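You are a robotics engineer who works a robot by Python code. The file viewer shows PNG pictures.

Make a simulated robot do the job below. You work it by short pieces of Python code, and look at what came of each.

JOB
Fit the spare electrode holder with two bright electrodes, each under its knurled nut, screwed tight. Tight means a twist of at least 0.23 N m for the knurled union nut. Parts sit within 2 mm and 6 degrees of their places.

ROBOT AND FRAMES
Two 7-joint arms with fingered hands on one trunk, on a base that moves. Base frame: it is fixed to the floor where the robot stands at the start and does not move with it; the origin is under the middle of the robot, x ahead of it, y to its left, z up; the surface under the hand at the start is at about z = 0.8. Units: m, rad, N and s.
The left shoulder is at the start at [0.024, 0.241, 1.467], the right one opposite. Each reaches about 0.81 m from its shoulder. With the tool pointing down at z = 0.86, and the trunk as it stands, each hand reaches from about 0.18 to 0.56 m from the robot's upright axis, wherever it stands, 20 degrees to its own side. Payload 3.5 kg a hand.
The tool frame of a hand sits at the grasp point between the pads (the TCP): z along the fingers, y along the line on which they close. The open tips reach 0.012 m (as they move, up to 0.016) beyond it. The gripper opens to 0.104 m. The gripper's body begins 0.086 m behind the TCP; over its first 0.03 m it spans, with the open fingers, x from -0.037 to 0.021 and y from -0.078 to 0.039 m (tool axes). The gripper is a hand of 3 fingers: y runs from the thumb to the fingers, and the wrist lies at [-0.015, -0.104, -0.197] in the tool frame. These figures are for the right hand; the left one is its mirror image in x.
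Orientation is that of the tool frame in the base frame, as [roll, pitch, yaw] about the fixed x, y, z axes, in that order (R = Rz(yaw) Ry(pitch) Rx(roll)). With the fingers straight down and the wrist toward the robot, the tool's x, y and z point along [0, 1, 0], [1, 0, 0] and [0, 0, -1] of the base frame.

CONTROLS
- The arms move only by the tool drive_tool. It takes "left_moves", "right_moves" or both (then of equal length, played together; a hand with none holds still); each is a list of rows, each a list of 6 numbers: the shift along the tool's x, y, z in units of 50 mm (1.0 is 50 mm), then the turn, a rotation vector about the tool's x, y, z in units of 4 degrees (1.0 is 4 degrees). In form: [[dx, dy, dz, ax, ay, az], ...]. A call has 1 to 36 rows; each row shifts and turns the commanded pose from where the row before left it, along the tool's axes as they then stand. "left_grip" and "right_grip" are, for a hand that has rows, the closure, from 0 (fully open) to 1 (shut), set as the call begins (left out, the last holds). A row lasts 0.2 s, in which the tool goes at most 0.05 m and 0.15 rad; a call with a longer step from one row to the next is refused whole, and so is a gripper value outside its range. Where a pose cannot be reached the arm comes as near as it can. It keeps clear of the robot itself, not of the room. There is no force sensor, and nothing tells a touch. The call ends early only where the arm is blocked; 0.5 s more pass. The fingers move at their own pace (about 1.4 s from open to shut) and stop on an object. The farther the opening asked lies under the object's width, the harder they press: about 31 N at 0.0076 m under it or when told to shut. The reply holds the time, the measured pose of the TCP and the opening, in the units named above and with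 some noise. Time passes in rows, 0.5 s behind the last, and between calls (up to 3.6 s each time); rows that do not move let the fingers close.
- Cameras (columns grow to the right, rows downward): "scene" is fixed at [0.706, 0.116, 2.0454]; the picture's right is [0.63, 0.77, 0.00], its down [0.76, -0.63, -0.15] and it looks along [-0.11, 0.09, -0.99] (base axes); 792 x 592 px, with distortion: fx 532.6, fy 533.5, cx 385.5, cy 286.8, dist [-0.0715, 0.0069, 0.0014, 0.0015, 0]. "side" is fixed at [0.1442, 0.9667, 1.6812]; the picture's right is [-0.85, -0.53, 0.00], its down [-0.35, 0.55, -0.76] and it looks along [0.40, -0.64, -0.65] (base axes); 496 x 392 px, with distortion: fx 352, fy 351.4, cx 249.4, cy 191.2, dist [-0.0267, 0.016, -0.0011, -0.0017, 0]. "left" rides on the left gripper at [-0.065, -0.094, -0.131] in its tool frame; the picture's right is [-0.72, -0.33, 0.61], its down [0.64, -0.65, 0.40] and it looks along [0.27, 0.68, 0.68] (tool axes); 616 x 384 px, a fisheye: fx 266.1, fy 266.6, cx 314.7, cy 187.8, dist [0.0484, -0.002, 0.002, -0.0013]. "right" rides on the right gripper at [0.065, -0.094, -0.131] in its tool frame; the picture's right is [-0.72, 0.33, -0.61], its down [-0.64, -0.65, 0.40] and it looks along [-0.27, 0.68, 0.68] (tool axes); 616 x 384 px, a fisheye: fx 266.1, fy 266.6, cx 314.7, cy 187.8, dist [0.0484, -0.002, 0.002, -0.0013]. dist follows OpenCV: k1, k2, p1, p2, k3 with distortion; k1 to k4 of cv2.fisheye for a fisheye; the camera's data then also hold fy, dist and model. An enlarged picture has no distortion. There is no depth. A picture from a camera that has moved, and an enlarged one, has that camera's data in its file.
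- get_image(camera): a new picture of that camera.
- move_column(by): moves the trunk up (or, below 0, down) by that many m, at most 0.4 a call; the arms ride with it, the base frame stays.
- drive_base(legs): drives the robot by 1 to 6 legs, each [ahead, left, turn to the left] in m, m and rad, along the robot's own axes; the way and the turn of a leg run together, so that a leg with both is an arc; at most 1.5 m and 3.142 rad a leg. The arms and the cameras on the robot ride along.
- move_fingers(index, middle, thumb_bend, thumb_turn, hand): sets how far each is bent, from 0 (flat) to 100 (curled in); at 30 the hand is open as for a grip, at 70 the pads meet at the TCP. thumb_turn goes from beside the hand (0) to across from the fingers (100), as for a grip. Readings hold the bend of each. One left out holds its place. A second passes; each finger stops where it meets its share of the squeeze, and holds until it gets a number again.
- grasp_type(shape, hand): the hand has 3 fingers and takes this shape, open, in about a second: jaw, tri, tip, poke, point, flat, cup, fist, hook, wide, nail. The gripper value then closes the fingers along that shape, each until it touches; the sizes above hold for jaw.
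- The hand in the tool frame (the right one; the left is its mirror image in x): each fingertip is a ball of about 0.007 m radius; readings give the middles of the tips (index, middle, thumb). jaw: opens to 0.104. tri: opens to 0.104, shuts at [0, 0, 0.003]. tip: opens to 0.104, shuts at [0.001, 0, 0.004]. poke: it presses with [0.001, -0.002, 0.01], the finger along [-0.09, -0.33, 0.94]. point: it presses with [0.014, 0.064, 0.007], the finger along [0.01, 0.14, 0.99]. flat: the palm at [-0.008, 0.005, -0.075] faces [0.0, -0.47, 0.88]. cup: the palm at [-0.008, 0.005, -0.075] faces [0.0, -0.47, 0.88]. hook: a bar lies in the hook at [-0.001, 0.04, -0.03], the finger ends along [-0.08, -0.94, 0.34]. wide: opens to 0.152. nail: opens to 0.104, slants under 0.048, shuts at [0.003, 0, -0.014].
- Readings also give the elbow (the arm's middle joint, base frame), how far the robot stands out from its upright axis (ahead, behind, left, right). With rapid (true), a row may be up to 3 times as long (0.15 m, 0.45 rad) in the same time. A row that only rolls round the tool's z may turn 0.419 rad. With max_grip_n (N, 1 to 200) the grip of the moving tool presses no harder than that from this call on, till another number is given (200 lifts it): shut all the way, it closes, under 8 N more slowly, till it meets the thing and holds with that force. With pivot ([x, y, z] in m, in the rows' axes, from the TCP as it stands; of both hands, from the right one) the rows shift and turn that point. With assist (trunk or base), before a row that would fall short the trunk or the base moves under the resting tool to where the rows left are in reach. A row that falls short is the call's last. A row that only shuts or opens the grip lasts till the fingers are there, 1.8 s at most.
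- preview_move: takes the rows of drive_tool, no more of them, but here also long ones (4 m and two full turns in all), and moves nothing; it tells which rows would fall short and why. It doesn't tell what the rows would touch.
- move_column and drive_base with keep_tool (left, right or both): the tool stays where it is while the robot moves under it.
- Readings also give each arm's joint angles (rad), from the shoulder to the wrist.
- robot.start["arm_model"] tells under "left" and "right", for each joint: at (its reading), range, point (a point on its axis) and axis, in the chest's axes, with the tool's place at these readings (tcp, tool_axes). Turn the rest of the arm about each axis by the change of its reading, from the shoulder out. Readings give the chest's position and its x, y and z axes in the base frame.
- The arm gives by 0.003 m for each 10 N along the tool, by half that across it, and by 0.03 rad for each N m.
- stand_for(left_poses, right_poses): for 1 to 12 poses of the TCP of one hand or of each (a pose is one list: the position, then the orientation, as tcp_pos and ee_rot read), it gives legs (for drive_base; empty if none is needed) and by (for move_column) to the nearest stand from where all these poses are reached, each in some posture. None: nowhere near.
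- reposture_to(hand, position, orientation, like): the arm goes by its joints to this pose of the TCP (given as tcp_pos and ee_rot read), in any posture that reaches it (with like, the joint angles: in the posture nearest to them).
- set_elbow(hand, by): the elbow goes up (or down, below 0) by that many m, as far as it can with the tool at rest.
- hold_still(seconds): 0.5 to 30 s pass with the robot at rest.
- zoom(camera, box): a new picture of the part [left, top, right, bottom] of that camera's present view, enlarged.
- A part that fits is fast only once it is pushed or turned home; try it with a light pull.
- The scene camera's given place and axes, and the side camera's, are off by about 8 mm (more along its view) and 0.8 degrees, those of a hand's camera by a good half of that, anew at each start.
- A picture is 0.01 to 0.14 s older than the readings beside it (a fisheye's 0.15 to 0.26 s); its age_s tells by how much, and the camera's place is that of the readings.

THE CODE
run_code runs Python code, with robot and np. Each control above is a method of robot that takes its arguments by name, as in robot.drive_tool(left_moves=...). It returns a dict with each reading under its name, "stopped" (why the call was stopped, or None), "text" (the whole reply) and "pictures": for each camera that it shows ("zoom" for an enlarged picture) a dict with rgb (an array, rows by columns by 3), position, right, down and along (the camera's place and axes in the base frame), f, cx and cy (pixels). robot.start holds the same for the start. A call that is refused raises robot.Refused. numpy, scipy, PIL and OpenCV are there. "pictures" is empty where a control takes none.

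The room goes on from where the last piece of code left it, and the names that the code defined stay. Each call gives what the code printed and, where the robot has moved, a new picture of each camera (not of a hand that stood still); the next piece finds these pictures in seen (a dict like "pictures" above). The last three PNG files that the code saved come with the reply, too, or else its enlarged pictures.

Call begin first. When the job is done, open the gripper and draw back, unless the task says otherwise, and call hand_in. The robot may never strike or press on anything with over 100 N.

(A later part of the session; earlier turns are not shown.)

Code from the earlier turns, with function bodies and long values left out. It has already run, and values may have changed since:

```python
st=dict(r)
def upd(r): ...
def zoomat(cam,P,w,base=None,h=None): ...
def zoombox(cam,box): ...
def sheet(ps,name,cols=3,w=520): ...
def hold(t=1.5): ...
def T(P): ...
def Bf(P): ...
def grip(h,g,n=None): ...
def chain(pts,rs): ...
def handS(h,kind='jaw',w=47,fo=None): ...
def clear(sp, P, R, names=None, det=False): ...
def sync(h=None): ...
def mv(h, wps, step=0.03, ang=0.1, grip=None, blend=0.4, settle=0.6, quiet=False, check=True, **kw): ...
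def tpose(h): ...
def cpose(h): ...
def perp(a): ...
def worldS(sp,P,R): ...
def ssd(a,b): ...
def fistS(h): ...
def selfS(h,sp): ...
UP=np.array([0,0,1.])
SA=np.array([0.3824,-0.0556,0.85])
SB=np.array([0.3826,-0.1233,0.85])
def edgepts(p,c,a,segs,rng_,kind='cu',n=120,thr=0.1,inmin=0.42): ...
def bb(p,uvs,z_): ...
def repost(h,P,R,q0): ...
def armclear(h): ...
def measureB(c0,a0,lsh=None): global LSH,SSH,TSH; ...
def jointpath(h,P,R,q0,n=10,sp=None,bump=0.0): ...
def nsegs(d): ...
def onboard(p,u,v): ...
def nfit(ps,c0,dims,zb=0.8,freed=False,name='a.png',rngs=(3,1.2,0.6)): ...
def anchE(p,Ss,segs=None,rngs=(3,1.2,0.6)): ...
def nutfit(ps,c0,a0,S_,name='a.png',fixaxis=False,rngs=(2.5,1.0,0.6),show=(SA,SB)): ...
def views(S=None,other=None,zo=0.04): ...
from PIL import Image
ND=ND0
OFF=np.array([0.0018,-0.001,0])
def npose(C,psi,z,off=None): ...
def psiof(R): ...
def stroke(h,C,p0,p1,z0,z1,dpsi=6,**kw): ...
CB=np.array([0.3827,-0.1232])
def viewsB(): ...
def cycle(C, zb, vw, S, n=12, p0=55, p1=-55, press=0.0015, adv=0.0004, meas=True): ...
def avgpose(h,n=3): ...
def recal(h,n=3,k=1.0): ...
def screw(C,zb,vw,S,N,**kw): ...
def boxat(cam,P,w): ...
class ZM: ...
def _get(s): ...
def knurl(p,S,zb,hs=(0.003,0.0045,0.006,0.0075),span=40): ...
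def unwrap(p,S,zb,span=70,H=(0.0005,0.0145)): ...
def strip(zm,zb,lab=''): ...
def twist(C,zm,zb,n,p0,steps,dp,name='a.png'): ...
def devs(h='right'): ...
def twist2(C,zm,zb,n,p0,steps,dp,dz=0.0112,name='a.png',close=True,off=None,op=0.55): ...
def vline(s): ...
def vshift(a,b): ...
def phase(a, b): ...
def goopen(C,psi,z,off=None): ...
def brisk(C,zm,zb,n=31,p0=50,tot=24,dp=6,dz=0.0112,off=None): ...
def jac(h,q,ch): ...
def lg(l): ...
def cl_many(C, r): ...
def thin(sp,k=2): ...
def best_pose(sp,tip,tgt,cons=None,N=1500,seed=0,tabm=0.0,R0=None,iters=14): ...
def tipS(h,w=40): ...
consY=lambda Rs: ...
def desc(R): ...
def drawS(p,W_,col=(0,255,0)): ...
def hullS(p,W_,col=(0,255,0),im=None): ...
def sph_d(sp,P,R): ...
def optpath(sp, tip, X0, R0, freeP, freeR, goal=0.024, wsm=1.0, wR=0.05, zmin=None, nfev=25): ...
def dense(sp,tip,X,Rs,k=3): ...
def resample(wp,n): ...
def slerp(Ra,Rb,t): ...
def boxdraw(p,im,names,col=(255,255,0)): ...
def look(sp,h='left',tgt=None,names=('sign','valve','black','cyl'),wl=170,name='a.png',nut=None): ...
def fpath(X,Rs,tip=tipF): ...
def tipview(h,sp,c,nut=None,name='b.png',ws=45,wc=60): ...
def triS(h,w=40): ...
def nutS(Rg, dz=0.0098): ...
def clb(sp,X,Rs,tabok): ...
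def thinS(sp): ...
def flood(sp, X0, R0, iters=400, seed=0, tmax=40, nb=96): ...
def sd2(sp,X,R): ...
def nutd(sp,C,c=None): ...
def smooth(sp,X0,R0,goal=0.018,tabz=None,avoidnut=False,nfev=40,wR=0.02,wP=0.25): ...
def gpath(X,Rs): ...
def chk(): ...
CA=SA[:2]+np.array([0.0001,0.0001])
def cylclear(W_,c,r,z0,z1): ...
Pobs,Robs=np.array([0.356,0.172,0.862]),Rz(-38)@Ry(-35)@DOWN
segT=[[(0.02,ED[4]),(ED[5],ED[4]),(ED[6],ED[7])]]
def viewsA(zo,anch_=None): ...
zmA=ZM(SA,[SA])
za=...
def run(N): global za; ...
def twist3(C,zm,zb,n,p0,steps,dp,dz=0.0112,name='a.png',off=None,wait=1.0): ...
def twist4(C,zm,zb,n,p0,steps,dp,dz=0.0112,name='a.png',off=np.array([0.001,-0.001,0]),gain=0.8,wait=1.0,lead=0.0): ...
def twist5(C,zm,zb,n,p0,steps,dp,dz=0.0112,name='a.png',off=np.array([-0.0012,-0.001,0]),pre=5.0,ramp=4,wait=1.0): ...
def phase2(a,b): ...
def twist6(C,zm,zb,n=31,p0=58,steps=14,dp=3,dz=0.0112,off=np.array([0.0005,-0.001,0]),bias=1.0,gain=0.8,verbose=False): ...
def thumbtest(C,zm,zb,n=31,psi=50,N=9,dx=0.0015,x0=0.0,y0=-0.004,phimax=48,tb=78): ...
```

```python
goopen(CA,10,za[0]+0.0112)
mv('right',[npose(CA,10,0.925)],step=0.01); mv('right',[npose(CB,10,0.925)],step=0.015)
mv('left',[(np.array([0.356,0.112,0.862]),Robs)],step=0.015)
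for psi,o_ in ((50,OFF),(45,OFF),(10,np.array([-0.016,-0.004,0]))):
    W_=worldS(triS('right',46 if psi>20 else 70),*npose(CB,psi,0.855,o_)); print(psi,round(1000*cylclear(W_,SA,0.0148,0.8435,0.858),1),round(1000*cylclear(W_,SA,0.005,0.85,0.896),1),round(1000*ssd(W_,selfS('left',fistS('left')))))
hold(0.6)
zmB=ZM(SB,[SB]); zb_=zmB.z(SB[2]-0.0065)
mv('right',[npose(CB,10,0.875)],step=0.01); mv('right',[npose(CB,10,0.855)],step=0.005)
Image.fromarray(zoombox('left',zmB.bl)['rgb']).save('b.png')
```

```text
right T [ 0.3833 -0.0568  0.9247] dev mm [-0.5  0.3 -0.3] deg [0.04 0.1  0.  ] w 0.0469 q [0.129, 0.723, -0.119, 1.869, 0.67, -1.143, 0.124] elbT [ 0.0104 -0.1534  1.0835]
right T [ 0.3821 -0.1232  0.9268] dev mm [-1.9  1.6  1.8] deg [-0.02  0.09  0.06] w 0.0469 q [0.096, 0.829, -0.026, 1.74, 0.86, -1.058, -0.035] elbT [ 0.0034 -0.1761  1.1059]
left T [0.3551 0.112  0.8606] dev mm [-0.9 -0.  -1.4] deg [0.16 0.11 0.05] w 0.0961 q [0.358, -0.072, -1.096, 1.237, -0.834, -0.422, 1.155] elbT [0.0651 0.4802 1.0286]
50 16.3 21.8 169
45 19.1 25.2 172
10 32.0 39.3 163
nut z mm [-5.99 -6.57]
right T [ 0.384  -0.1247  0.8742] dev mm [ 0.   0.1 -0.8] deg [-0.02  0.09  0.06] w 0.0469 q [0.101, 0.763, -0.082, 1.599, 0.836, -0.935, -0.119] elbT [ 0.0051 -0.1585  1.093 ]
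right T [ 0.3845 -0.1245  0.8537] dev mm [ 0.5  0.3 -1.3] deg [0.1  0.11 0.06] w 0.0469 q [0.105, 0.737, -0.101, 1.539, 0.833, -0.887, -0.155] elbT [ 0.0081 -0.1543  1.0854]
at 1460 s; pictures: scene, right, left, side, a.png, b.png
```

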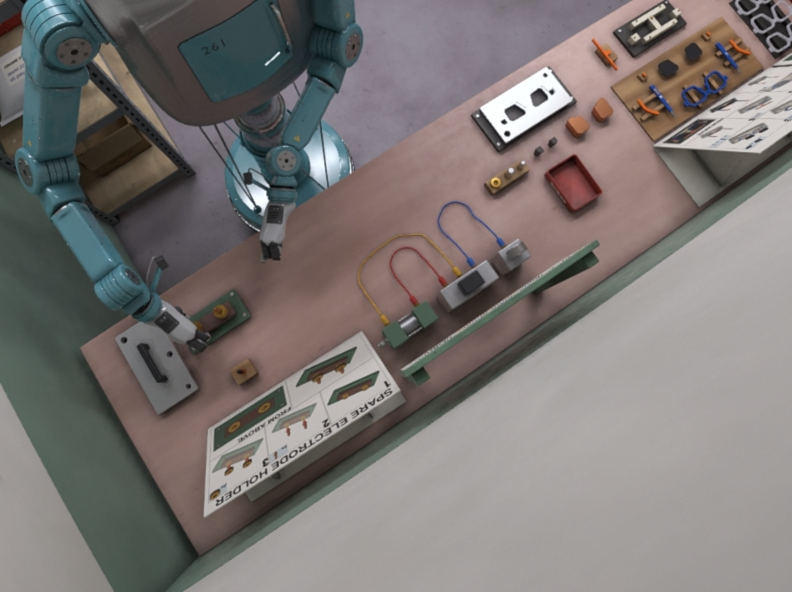

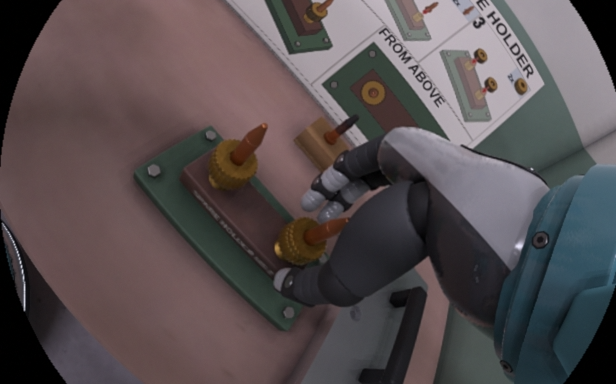

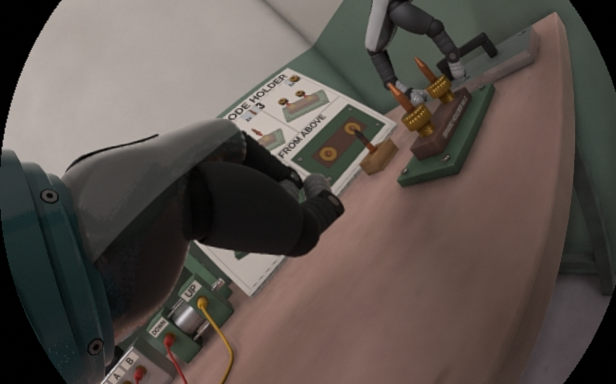

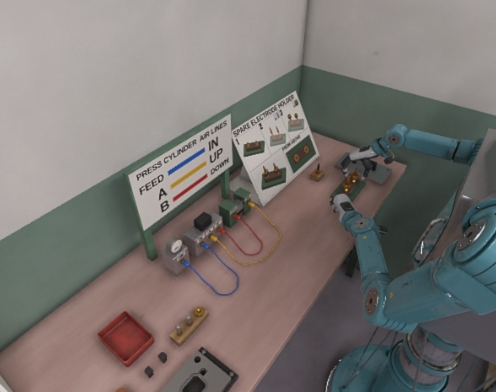

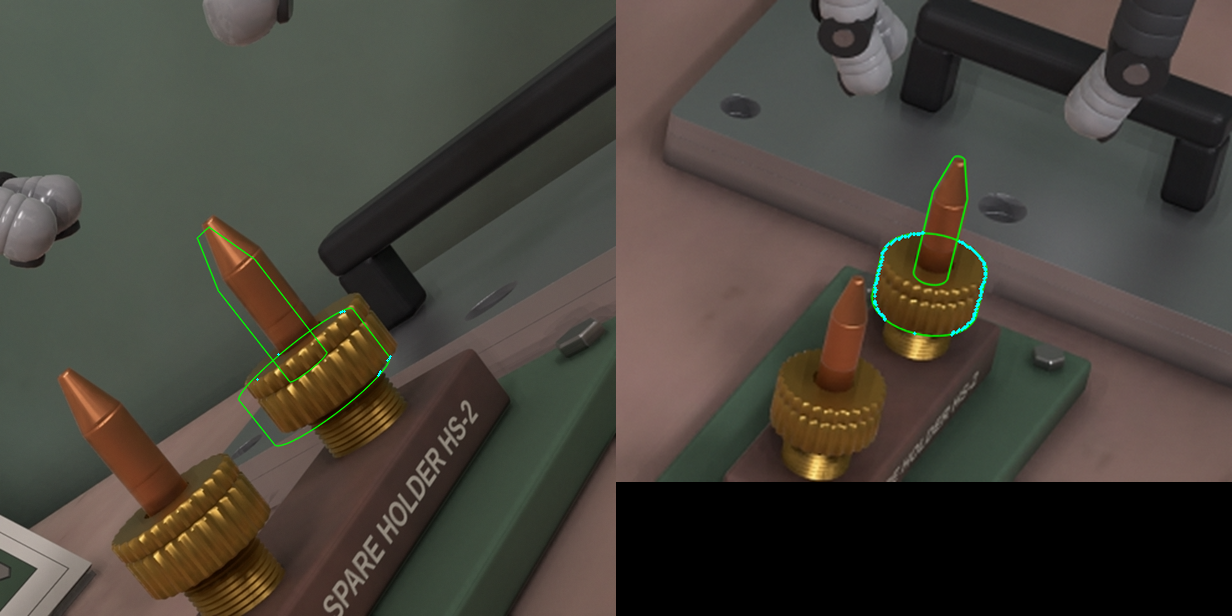

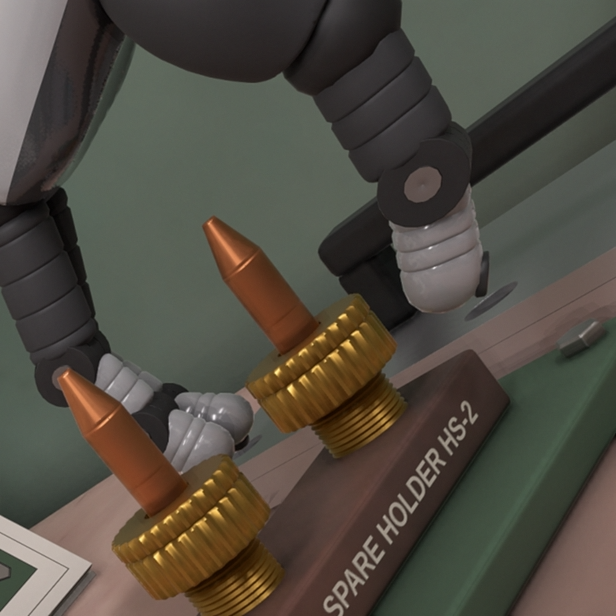

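```python
zmB.wl=anchE(zoombox('left',zmB.bl),[SB],segs=segT,rngs=(4,2,1,0.6)); zb_=zmB.z(SB[2]-0.0065,'b.png')
def thumbtest2(C,zm,zb,n=31,psi=10,N=7,dx=0.0015,x0=-0.0062,y0=-0.004,tb=76,stop=0.30):
    z=zb+0.0112; off=np.array([x0,y0,0]); o0=np.array([0,-0.001,0])
    goopen(C,psi,z,o0); s0=strip(zm,zb)
    grip('right',0.55,n); upd(robot.move_fingers(index=42,middle=42,hand='right'))
    mv('right',[npose(C,psi,z,off)],blend=0,quiet=True); recal('right',1,0.8); mv('right',[npose(C,psi,z,off)],blend=0,quiet=True); d0=devs()
    upd(robot.move_fingers(thumb_bend=tb,hand='right')); hold(1.0)
    Pn,Rn=npose(C,psi,z,off); S_=[s0]; taus=[]
    for k in range(N+1):
        if k: mv('right',[(Pn+Rn@np.r_[dx*k,0,0],Rn)],blend=0,quiet=True,settle=0)
        d=devs()-d0*0.5; P,R=tpose('right'); c=R.T@(np.r_[C[:2],P[2]]-P); t=np.array(st['right_fingertips'][2]); v=t[:2]-c[:2]
        phi=np.arctan2(v[0],-v[1]); F=-d[:2]/0.33; taus.append(0.0145*(np.sin(phi)*F[1]+np.cos(phi)*F[0]))
        S_.append(strip(zm,zb,str(k)))
        print(k,'dev',np.round(d,2),'thumb',np.round(t[:2]*1000,1),st['right_bend'][2],'phi',round(np.degrees(phi)),'r',round(np.linalg.norm(v)*1000,1),'F',np.round(F,1),'tau',round(taus[-1],3))
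        if np.degrees(phi)>45 or (k and np.mean(taus[-2:])>stop): break
    upd(robot.move_fingers(thumb_bend=50,hand='right')); mv('right',[npose(C,psi,z,o0)],blend=0,quiet=True); grip('right',0.55)
    goopen(C,psi,z,o0); S_.append(strip(zm,zb,'open')); print('phase',phase2(s0,S_[-1]))
    Image.fromarray(np.vstack(S_)).resize((1400,60*len(S_))).save('a.png')
thumbtest2(CB,zmB,zb_[0]); zmB.z(zb_[0],None)
```

```text
nut z mm [-5.98 -6.67]
0 dev [ 5.08  7.08 -1.84 -0.94  0.06 -0.14] thumb [3.5 5.4] 84.0 phi 139 r 22.1 F [-15.4 -21.5] tau -0.034
phase (-1.7, 0.98)
nut z mm [-5.86 -6.57]
at 1473 s; pictures: scene, right, side, b.png, a.png
```

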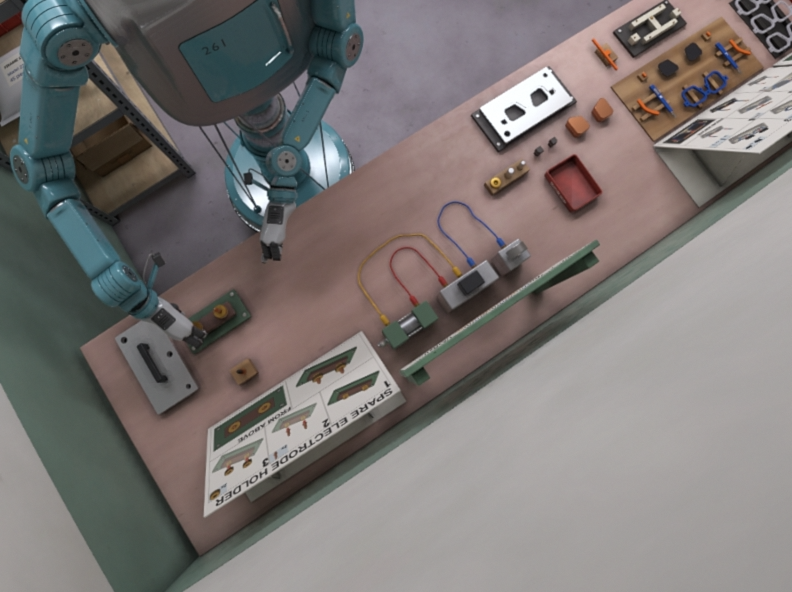

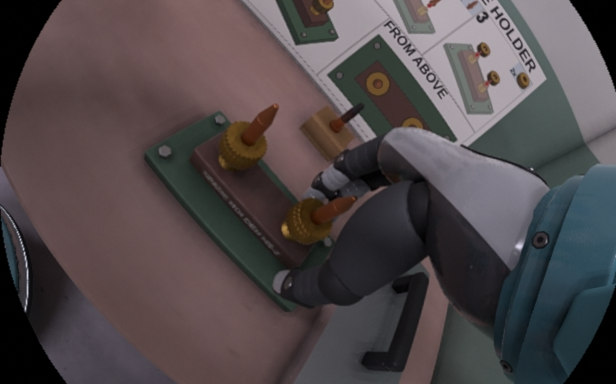

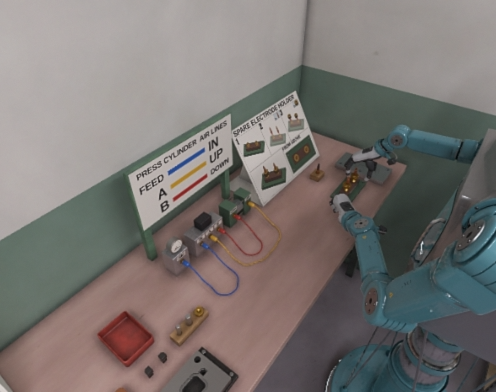

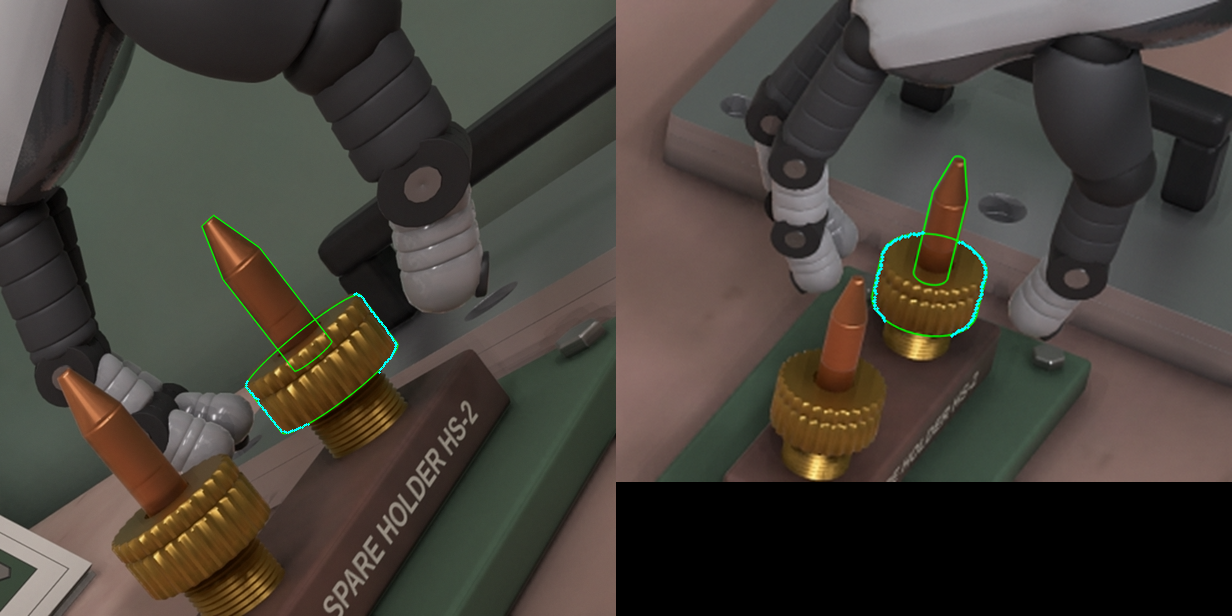

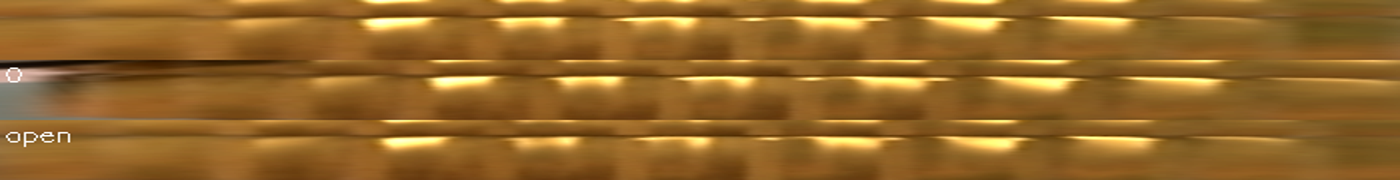

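```python
print(np.round(devs(),2),tpose('right')[0],cpose('right')[0],npose(CB,10,0.855)[0],st['right_fingertips'],st['right_bend'])
a=zoomat('right',Bf(SB+[0,0,0.005]),150); b=zoombox('left',zmB.bl); c=zoombox('side',zmB.bs)
sheet([a['rgb'],b['rgb'],c['rgb']],'a.png',cols=3,w=616)
```

```text
[ -5.42 -13.65   3.62   1.18  -0.63  -0.05] [ 0.3712 -0.1307  0.8516] [ 0.3837 -0.123   0.8552] [ 0.384  -0.1248  0.855 ] [[0.0091, 0.0325, 0.0045], [-0.009, 0.0298, 0.0034], [-0.0001, -0.0324, 0.0031]] [51.0, 52.0, 52.0, 100.0]
at 1473 s; pictures: a.png
```

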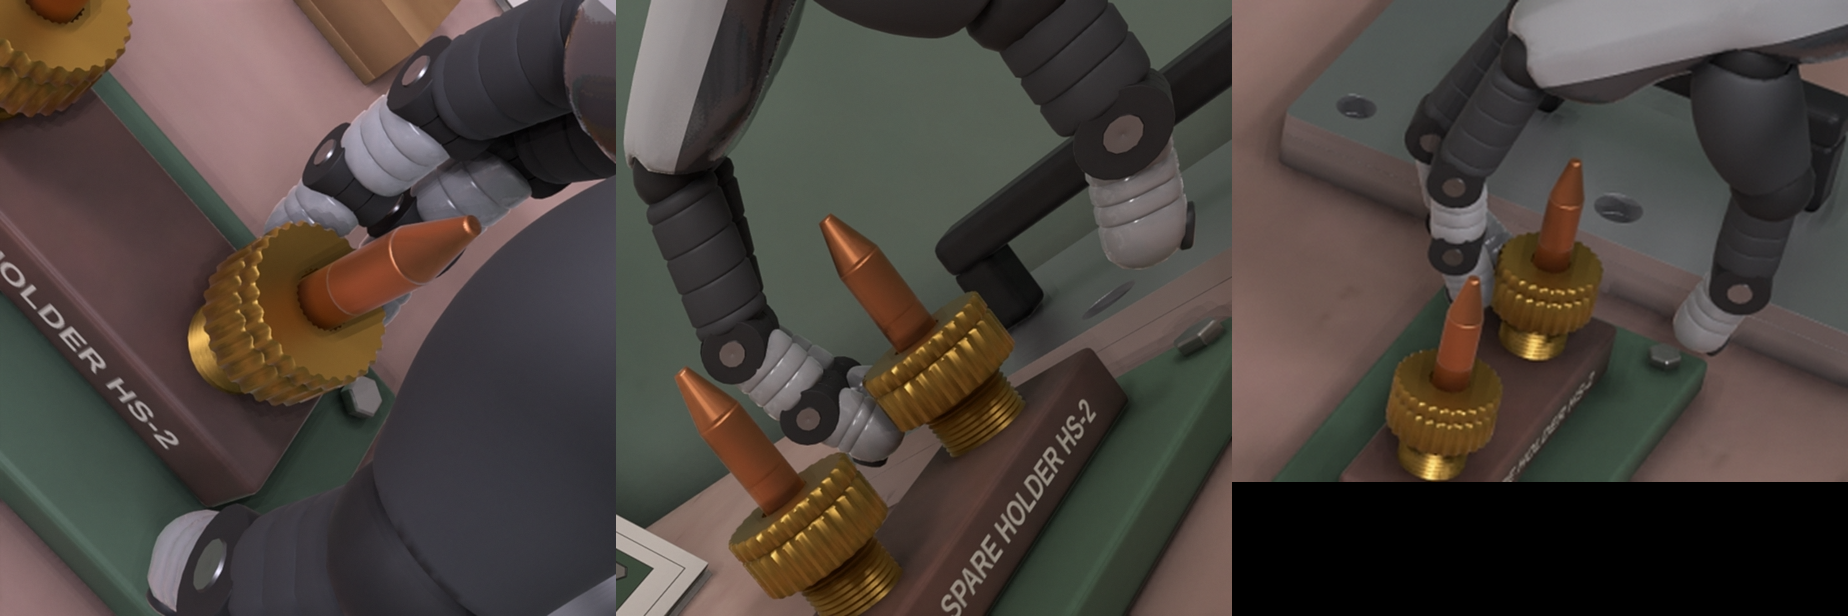

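```python
sync('right'); mv('right',[npose(CB,10,0.855)],step=0.003,blend=0)
print(recal('right',1,0.9)); mv('right',[npose(CB,10,0.855)],step=0.003,blend=0)
for i in range(3): hold(0.5); zmB.z(zb_[0],'b.png' if i==0 else None)
sB=strip(zmB,zb_[0])
```

```text
right T [ 0.3822 -0.1263  0.853 ] dev mm [-1.7 -1.5 -2. ] deg [-0.11  0.6   0.18] w 0.0456 q [0.105, 0.742, -0.106, 1.539, 0.836, -0.892, -0.152] elbT [ 0.0086 -0.155   1.0855]
(array([-1.7, -1.6, -2. ]), array([-0.13,  0.71,  0.18]))
right T [ 0.3851 -0.1234  0.855 ] dev mm [1.1 1.4 0. ] deg [ 0.17 -0.3  -0.05] w 0.0456 q [0.098, 0.737, -0.099, 1.548, 0.827, -0.88, -0.145] elbT [ 0.006  -0.1543  1.086 ]
nut z mm [-5.9 -6.6]
nut z mm [-5.89 -6.59]
nut z mm [-5.86 -6.59]
at 1479 s; pictures: scene, right, side, b.png
```

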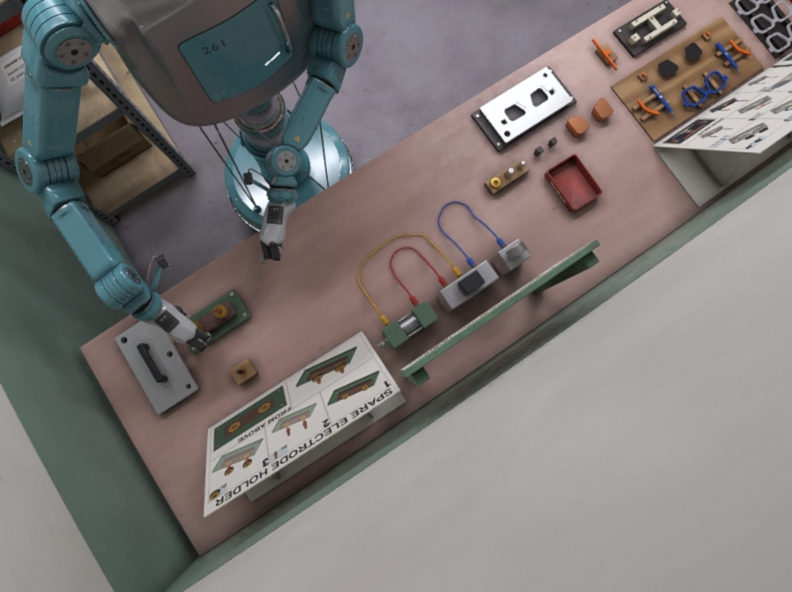

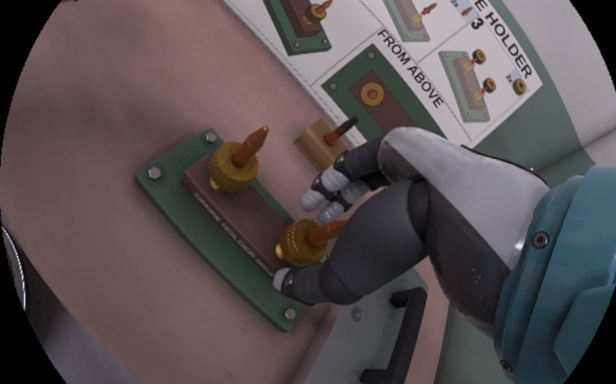

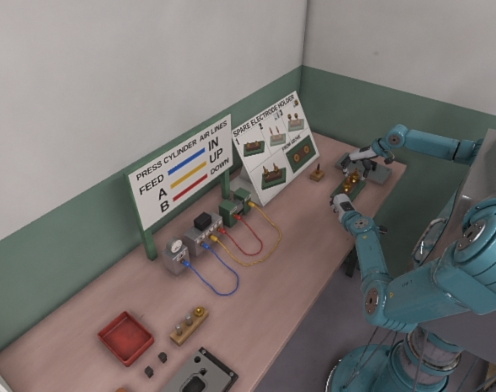

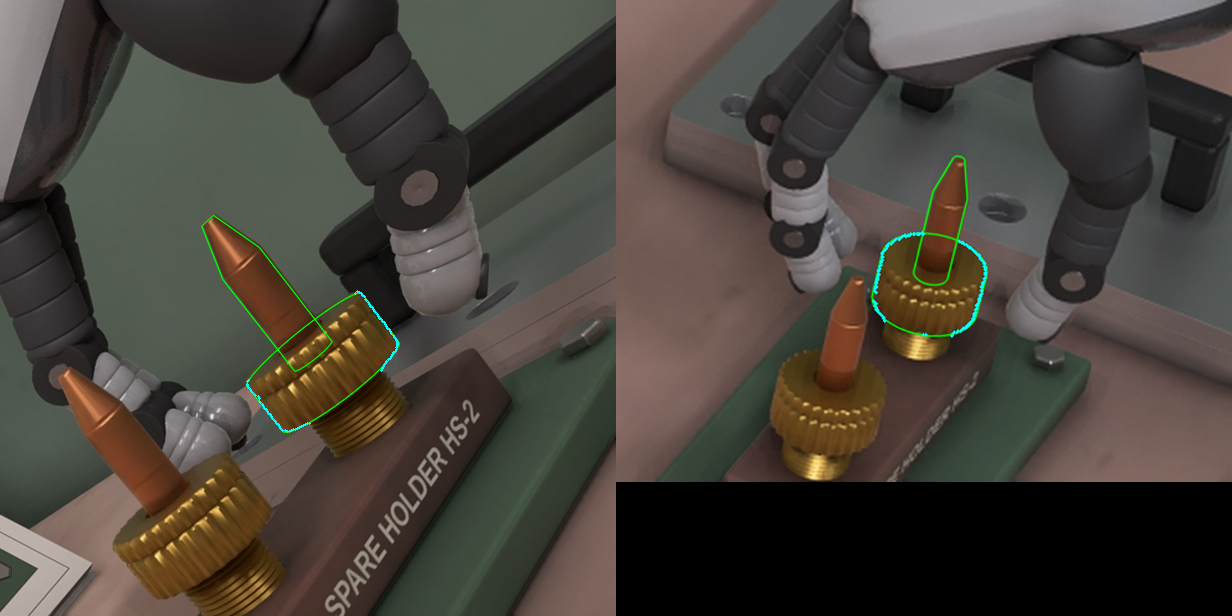

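```python
zmB.wl=anchE(zoombox('left',zmB.bl),[SB],segs=segT,rngs=(3,1.5,0.8,0.6)); zb_=zmB.z(SB[2]-0.0062,None)
def twist7(C,zm,zb,zs,n=31,p0=50,steps=14,dp=3,dz=0.0112,off=np.array([0.0005,-0.001,0]),bias=1.0,gain=0.8):
    z=zb+dz
    if st['right_joint angles'][2]<-0.5: upd(robot.set_elbow(hand='right',by=-0.03)); hold(0.5)
    goopen(C,p0,z,off); goopen(C,p0,z,off); S_=[strip(zm,zs,'open')]; cum=0; corr=0; log=[]
    def lg(l,psi):
        nonlocal cum
        S_.append(strip(zm,zs,str(l))); ph,cc=phase2(S_[-2],S_[-1]); cum+=ph
        Pn,Rn=npose(C,psi,z,off); e=((tpose('right')[0]-Pn)@Rn*1000)[:2]; log.append((round(e[0],1),round(cum,1))); return e
    grip('right',1.0,n); hold(1.0); e=lg('grip',p0)
    for k in range(1,steps+1):
        ft=np.array(st['right_fingertips'])
        if np.abs(e).max()>3.6 or ft[2,1]>-0.015 or min(ft[0,1],ft[1,1])<0.008: break
        corr=float(np.clip(corr-gain*(e[0]-bias)-0.6,-4,3))
        Pn,Rn=npose(C,p0-dp*k,z,off)
        mv('right',[(Pn+Rn@np.r_[corr*1e-3,0,0],Rn)],blend=0,quiet=True,settle=0); e=lg(dp*k,p0-dp*k)
    psi=psiof(cpose('right')[1])
    mv('right',[npose(C,psi,z,off)],blend=0,quiet=True,settle=0,grip=0.55); hold(0.8); lg('open',psi)
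    print('p0',p0,'dz',dz,'e',[float(a) for a,b in log],'\n  nut',[float(b) for a,b in log],'total phase',phase2(S_[0],S_[-1]))
    zm.z(zs,None); return S_
ZB=SB[2]-0.0065
for p0,dz_ in ((50,0.0112),(46,0.0105),(48,0.0112)):
    S_=twist7(CB,zmB,ZB,zb_[0],p0=p0,dz=dz_)
Image.fromarray(np.vstack(S_)).resize((1400,50*len(S_))).save('a.png')
```

```text
nut z mm [-6.2  -6.62]
p0 50 dz 0.0112 e [1.0, 1.0, 1.1, 1.1, 1.0, -0.2, -0.1, -0.1, 0.2, 0.0, 0.1, 0.1, -0.3, -3.9, -0.1] 
  nut [0.0, 0.0, 0.0, 0.0, 0.0, 0.0, 0.0, 0.0, 0.0, 0.0, 0.0, 0.0, 0.0, 0.0, 0.0] total phase (0.0, 0.0)
nut z mm [-6.2  -6.67]
p0 46 dz 0.0105 e [-1.0, -0.5, -1.1, -0.4, 0.8, 2.2, 1.0] 
  nut [0.0, 0.0, 0.0, 0.0, 0.0, 0.0, 0.0] total phase (0.0, 0.0)
nut z mm [-6.2  -6.62]
p0 48 dz 0.0112 e [-0.5, -0.7] 
  nut [0.0, 0.0] total phase (0.0, 0.0)
nut z mm [-6.2  -6.53]
at 1518 s; pictures: scene, right, side, a.png
```

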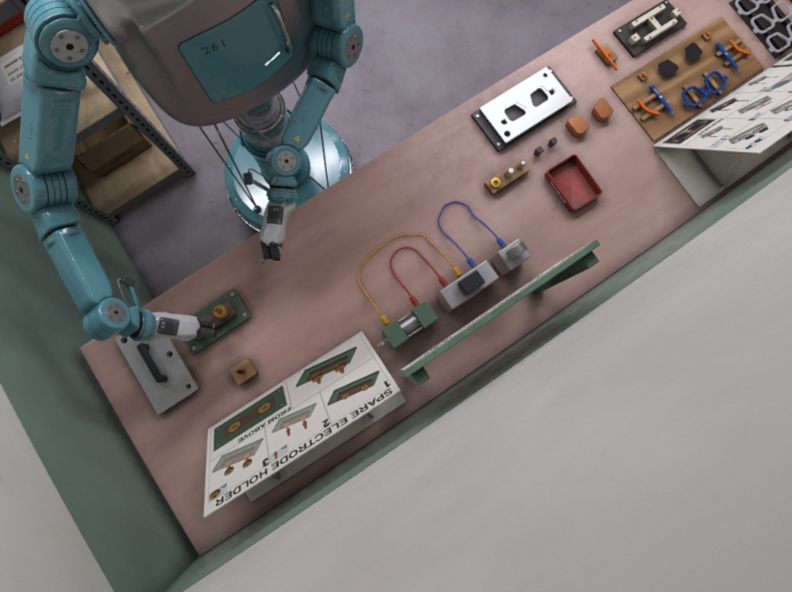

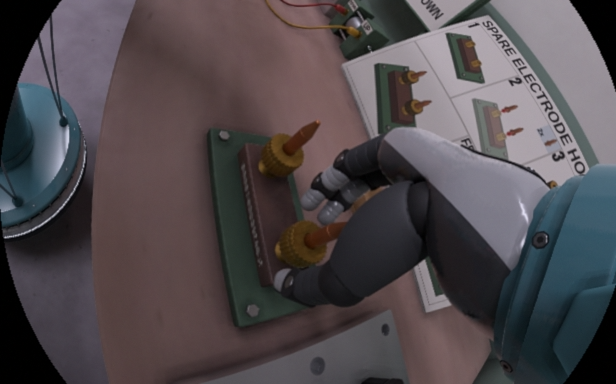

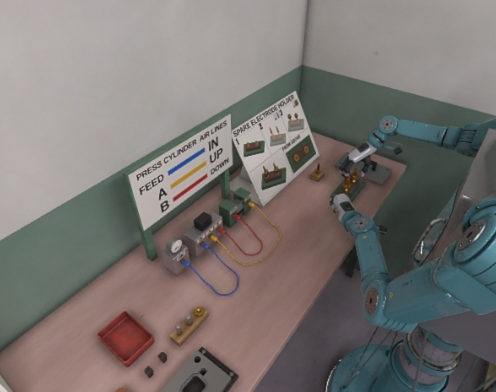

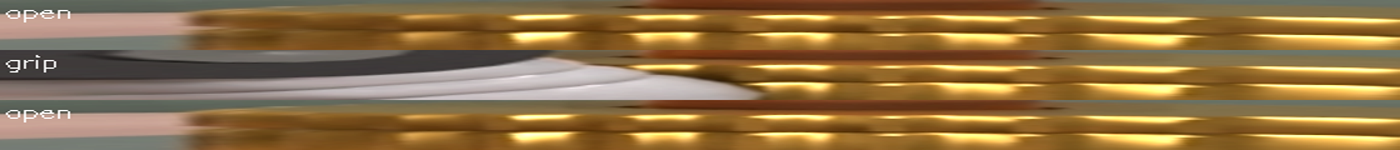

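```python
def anchM(p,S):
    best=None; b1,b2=perp(Bf(S)-p['position'])
    for i in (-3,0,3):
        for j in (-3,0,3):
            q=dict(p); q['position']=p['position']+(i*b1+j*b2)*1e-3
            try: q=anchE(q,[S],segs=segT,rngs=(2.5,1.2,0.6))
            except Exception: continue
            k=q['f']/np.linalg.norm(Bf(S)-q['position'])
            n1=len(edgepts(q,Bf(S),UP,segT,2,'cu',n=90)); n2=len(edgepts(q,Bf(S+[0,0,-0.0065]),UP,nsegs(ND),3,'br',n=90,inmin=0.33,thr=0.13))
            if best is None or n1+n2>best[0]: best=(n1+n2,q)
    print(best[0],np.round(T(best[1]['position']-p['position'])*1000,1)); return best[1]
zmB.wl=anchM(zoombox('left',zmB.bl),SB); zb_=zmB.z(SB[2]-0.0065,'b.png')
```

```text
156 [2.2 1.4 0.5]
nut z mm [-6.2  -6.57]
at 1518 s; pictures: b.png
```

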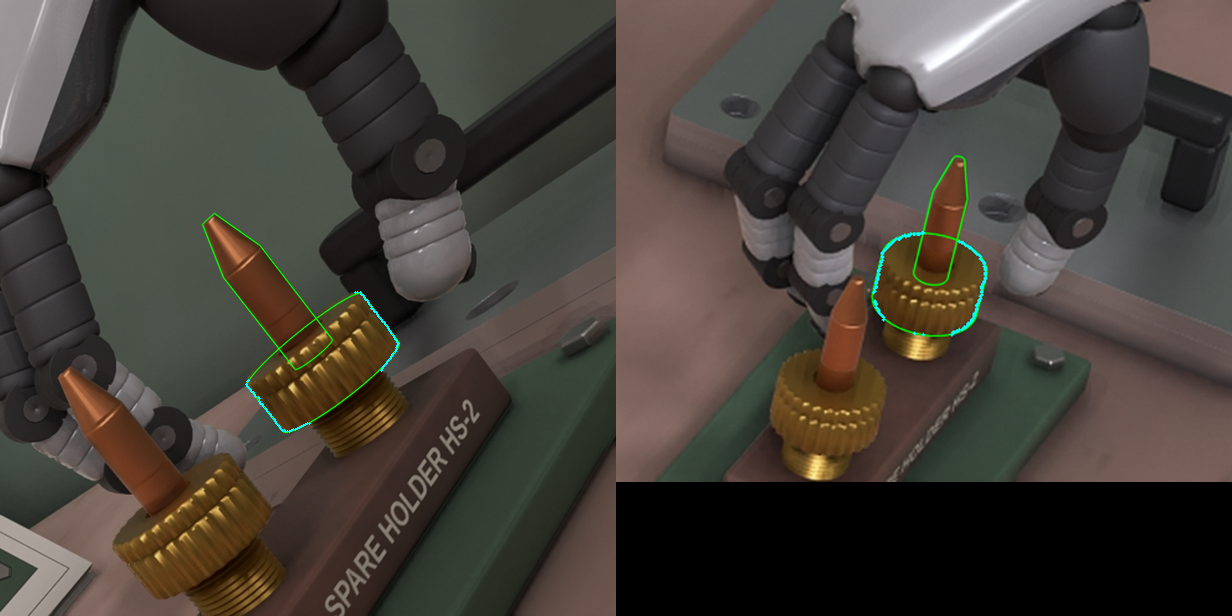

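```python
def thumbtest3(C,zm,zb,zs,n=31,psi=15,N=10,dx=0.0015,x0=-0.004,y0=-0.013,tb=66,stop=0.30):
    z=zb+0.0112; off=np.array([x0,y0,0]); o0=np.array([0,-0.001,0])
    goopen(C,psi,z,o0); goopen(C,psi,z,o0); s0=strip(zm,zs)
    p=zoomat('right',Bf(np.r_[C[:2],zb+0.007]),110); cc,_=nfit([p],np.r_[C[:2],zb],ND,zb=zb,name=None); print('camera nut offset mm',np.round((cc[:2]-C[:2])*1000,1))
    grip('right',0.55,n); upd(robot.move_fingers(index=42,middle=42,thumb_bend=43,hand='right'))
    mv('right',[npose(C,psi,z,off)],blend=0,quiet=True,step=0.005); recal('right',1,0.7); mv('right',[npose(C,psi,z,off)],blend=0,quiet=True); d0=devs()
    upd(robot.move_fingers(thumb_bend=tb,hand='right')); hold(1.0)
    Pn,Rn=npose(C,psi,z,off); S_=[s0]; taus=[]
    for k in range(N+1):
        if k: mv('right',[(Pn+Rn@np.r_[dx*k,0,0],Rn)],blend=0,quiet=True,settle=0)
        d=devs()-d0*0.5; P,R=tpose('right'); c=R.T@(np.r_[C[:2],P[2]]-P); t=np.array(st['right_fingertips'][2]); v=t[:2]-c[:2]
        phi=np.arctan2(v[0],-v[1]); F=-d[:2]/0.33; taus.append(0.0145*(np.sin(phi)*F[1]+np.cos(phi)*F[0]))
        S_.append(strip(zm,zs,str(k)))
        print(k,'dev',np.round(d,2),'thumb',np.round(t[:2]*1000,1),st['right_bend'][2],'phi',round(np.degrees(phi)),'r',round(np.linalg.norm(v)*1000,1),'F',np.round(F,1),'tau',round(taus[-1],3),phase2(S_[-2],S_[-1]))
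        if np.degrees(phi)>45 or (k and np.mean(taus[-2:])>stop): break
    upd(robot.move_fingers(thumb_bend=43,hand='right')); hold(0.5); print('released',np.round(devs(),1),st['right_fingertips'][2])
    if st['right_fingertips'][2][1]<-0.036:
        mv('right',[npose(C,psi,z,o0)],blend=0,quiet=True,step=0.005); grip('right',0.55); goopen(C,psi,z,o0)
    S_.append(strip(zm,zs,'open')); print('phase',phase2(s0,S_[-1]))
    Image.fromarray(np.vstack(S_)).resize((1400,60*len(S_))).save('a.png')
W_=worldS(triS('right',72),*npose(CB,15,0.855,np.array([-0.019,-0.013,0]))); print(round(1000*cylclear(W_,SA,0.0148,0.8435,0.858),1),round(1000*cylclear(W_,SA,0.005,0.85,0.896),1),clear(W_,np.zeros(3),np.eye(3),det=True))
thumbtest3(CB,zmB,ZB,zb_[0]); zmB.z(zb_[0],None)
```

```text
31.8 38.7 {'holder': 27.5, 'holder2': 19.1, 'sockB': 17.7, 'elB': 19.2}
camera nut offset mm [ 0.1 -1.3]
0 dev [ 0.72 -3.98  1.05  1.05  0.14  0.12] thumb [ -1.6 -26.4] 63.0 phi 10 r 17.7 F [-2.2 12.1] tau -0.001 (0.0, 0.0)
1 dev [-0.33 -8.17  0.35  1.34 -0.03  0.24] thumb [ -3.7 -21.8] 68.0 phi 5 r 17.1 F [ 1.  24.7] tau 0.044 (0.0, 0.0)
2 dev [ 0.68 -2.94 -0.45  0.88  0.03  0.12] thumb [ -3.4 -26. ] 64.0 phi 15 r 16.5 F [-2.1  8.9] tau 0.004 (-4.7, 0.99)
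3 dev [-1.04 -8.47  0.05  1.11 -0.14  0.12] thumb [ -4.1 -23. ] 67.0 phi 10 r 18.8 F [ 3.1 25.7] tau 0.11 (2.3, 1.0)
4 dev [-1.03 -4.43  0.25  0.77 -0.14 -0.05] thumb [ -3.2 -26.6] 65.0 phi 17 r 18.9 F [ 3.1 13.4] tau 0.101 (-1.5, 0.99)
5 dev [ 1.88 -1.3   0.15  0.42  0.2   0.06] thumb [  4.7 -14.2] 67.0 phi 82 r 18.2 F [-5.7  3.9] tau 0.045 (0.0, 0.0)
released [-0.4 -0.4  0.4  0.1 -0.  -0. ] [-0.0011, -0.043, 0.0031]
phase (-0.3, 1.0)
nut z mm [-6.26 -6.64]
at 1539 s; pictures: scene, right, side, a.png
```

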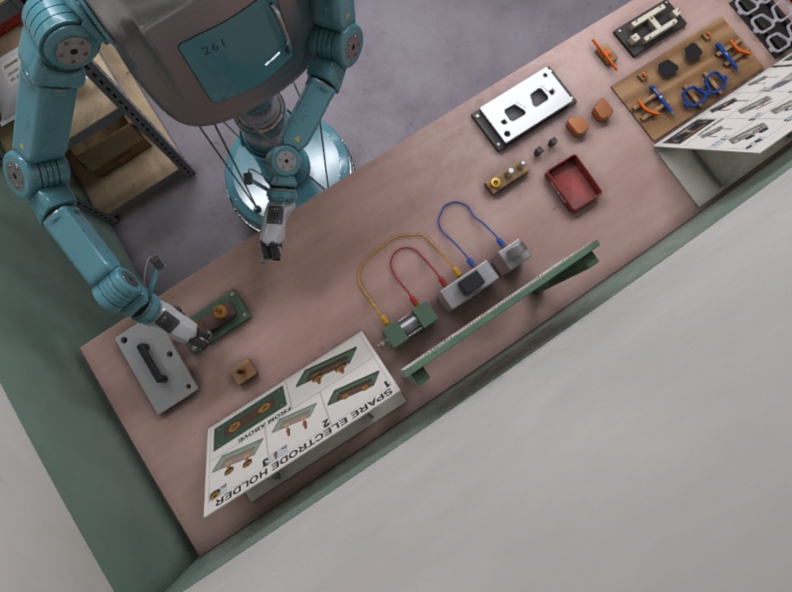

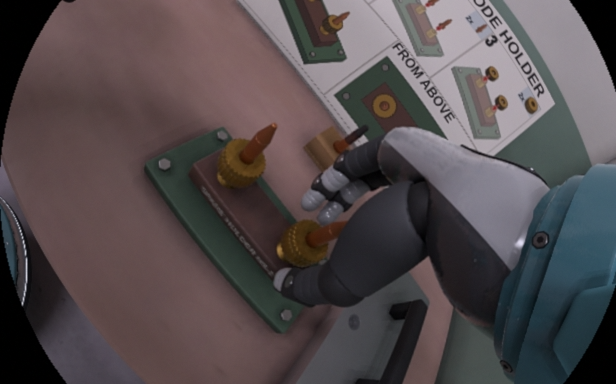

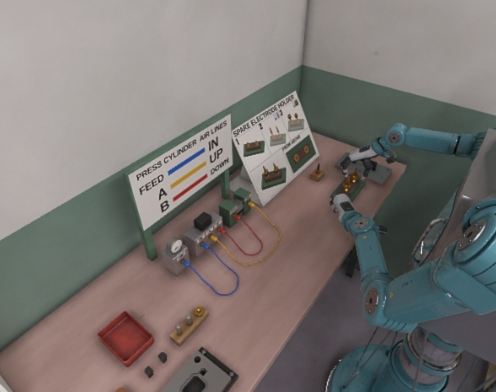

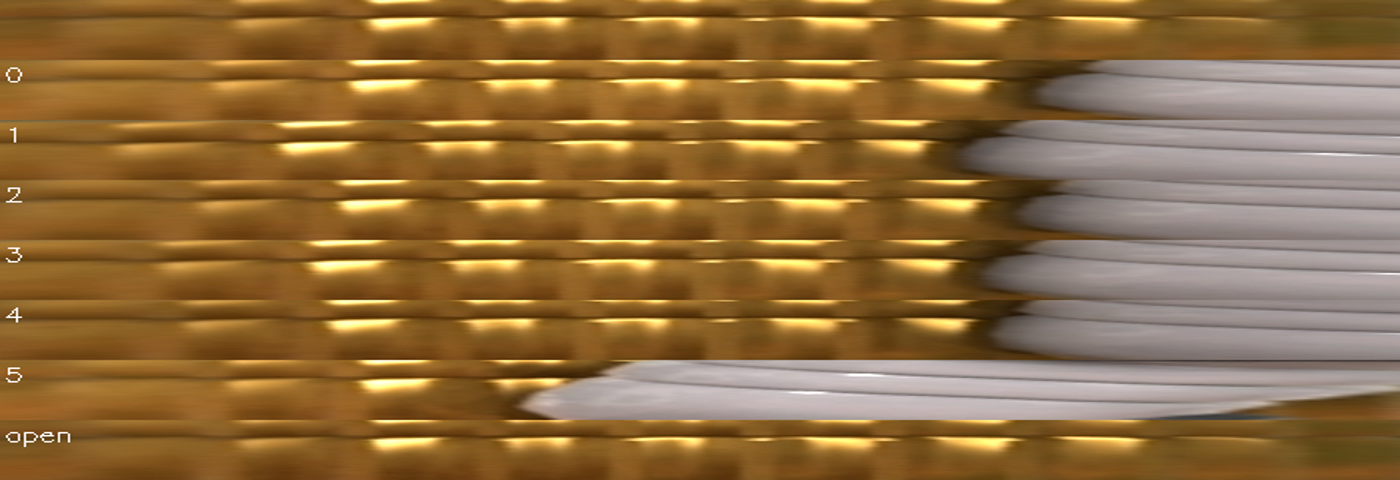

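```python
def flatthumbS():
    hh=23; s=(hh-30.5)/(30.5-12.3)
    o=chain([(-10,-30,-90),(-6,-42-9*s,-51),(-2,-41-17*s,-16),(0,-hh,3)],[14,11,9,7.5])
    o+=chain([(-13,29,-80),(-12,65,-55),(-12,84,-37),(-12,96.5,-24.5)],[9,9,8,7.5])+chain([(10,32,-78),(10,72,-52),(11,92,-33),(11,106,-19.5)],[9,9,8,7.5])
    return handS('right',fo=o)
for psi in (35,40,45):
    print(psi,[ (round(1000*cylclear(W_,SA,0.0148,0.8435,0.858)),round(1000*cylclear(W_,SA,0.005,0.85,0.896)),round(1000*clear(W_,np.zeros(3),np.eye(3),names=['burnt']))) for W_ in [worldS(flatthumbS(),*npose(CB,psi,0.855,np.array([x_,y_,0]))) for x_,y_ in ((0,0),(-0.014,0.007),(-0.024,-0.004))]])
print([round(1000*cylclear(worldS(triS('right',w_),*npose(CB,35,0.855)),SA,0.0148,0.8435,0.858)) for w_ in (46,70,100)])
```

```text
35 [(51, 37, 7), (40, 24, 21), (43, 22, 20)]
40 [(46, 33, 12), (35, 20, 26), (39, 18, 29)]
45 [(42, 28, 18), (31, 15, 33), (36, 14, 38)]
[25, 26, 30]
at 1539 s; pictures: none, as the robot has not moved
```

```python
def thumbtest4(C,zm,zb,zs,n=31,psi=45,N=9,dx=0.0015,x0=-0.0045,y0=-0.004,tb=78,stop=0.30):
    z=zb+0.0112; off=np.array([x0,y0,0]); o0=np.array([0,-0.001,0])
    goopen(C,psi,z,o0); goopen(C,psi,z,o0); s0=strip(zm,zs)
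    p=zoomat('right',Bf(np.r_[C[:2],zb+0.007]),110); cc,_=nfit([p],np.r_[C[:2],zb],ND,zb=zb,name=None); print('camera nut offset mm',np.round((cc[:2]-C[:2])*1000,1))
    grip('right',0.55,n); upd(robot.move_fingers(index=0,middle=0,hand='right'))
    mv('right',[npose(C,psi,z,off)],blend=0,quiet=True,step=0.005); recal('right',1,0.7); mv('right',[npose(C,psi,z,off)],blend=0,quiet=True); d0=devs()
    upd(robot.move_fingers(thumb_bend=tb,hand='right')); hold(1.0)
    Pn,Rn=npose(C,psi,z,off); S_=[s0]; taus=[]; slip=False
    for k in range(N+1):
        if k: mv('right',[(Pn+Rn@np.r_[dx*k,0,0],Rn)],blend=0,quiet=True,settle=0)
        d=devs()-d0*0.5; P,R=tpose('right'); c=R.T@(np.r_[C[:2],P[2]]-P); t=np.array(st['right_fingertips'][2]); v=t[:2]-c[:2]
        phi=np.arctan2(v[0],-v[1]); F=-d[:2]/0.33; taus.append(0.0145*(np.sin(phi)*F[1]+np.cos(phi)*F[0]))
        S_.append(strip(zm,zs,str(k)))
        print(k,'dev',np.round(d,2),'thumb',np.round(t[:2]*1000,1),st['right_bend'][2],'phi',round(np.degrees(phi)),'r',round(np.linalg.norm(v)*1000,1),'F',np.round(F,1),'tau',round(taus[-1],3),phase2(S_[-2],S_[-1]))
        if np.degrees(phi)>55: slip=True; break
        if k and np.mean(taus[-2:])>stop: break
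    if slip: mv('right',[npose(C,psi,z,np.array([-0.023,y0,0]))],blend=0,quiet=True,step=0.004)
    upd(robot.move_fingers(thumb_bend=48,hand='right')); hold(0.5); print('released',np.round(devs(),1),st['right_fingertips'][2])
    if st['right_fingertips'][2][1]<-0.03:
        mv('right',[npose(C,psi,z,o0)],blend=0,quiet=True,step=0.005); grip('right',0.55); goopen(C,psi,z,o0)
    S_.append(strip(zm,zs,'open')); print('phase',phase2(s0,S_[-1]))
    Image.fromarray(np.vstack(S_)).resize((1400,60*len(S_))).save('a.png')
thumbtest4(CB,zmB,ZB,zb_[0]); zmB.z(zb_[0],None)
```

```text
camera nut offset mm [-0.5 -1.5]
0 dev [-0.79 -3.45  1.05  0.17  0.11 -0.09] thumb [  0.  -18.9] 9.0 phi 13 r 18.6 F [ 2.4 10.5] tau 0.068 (2.3, 0.99)
1 dev [-1.35 -4.1   0.55 -0.02  0.06 -0.26] thumb [  0.  -19.2] 9.0 phi 15 r 19.7 F [ 4.1 12.4] tau 0.105 (-0.5, 1.0)
2 dev [-0.91 -4.69  1.65  0.05  0.06 -0.26] thumb [  1.9 -18.1] 8.0 phi 26 r 20.5 F [ 2.8 14.2] tau 0.126 (0.3, 0.99)
3 dev [ 0.45 -3.58  2.05  0.05  0.06 -0.26] thumb [  2.5 -16.3] 8.0 phi 39 r 19.9 F [-1.4 10.8] tau 0.083 (-0.5, 0.99)
4 dev [-1.08 -4.78  1.65  0.05  0.06 -0.26] thumb [  2.4 -15.3] 5.0 phi 38 r 20.0 F [ 3.3 14.5] tau 0.167 (0.5, 1.0)
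5 dev [-2.12 -2.69  0.65  0.05  0.06 -0.26] thumb [  3.4 -13.9] 4.0 phi 48 r 18.4 F [6.4 8.2] tau 0.15 (0.0, 0.98)
6 dev [-0.96 -0.57 -1.05 -0.13 -0.17 -0.21] thumb [ 5.9 -1.6] 78.0 phi 97 r 19.1 F [2.9 1.7] tau 0.02 (0.0, 0.0)
released [ 0.7 -1.8 -1.4 -0.3 -0.1 -0.4] [-0.0018, -0.0477, 0.0033]
phase (-0.4, 1.0)
nut z mm [-6.24 -6.59]
at 1562 s; pictures: scene, right, side, a.png
```

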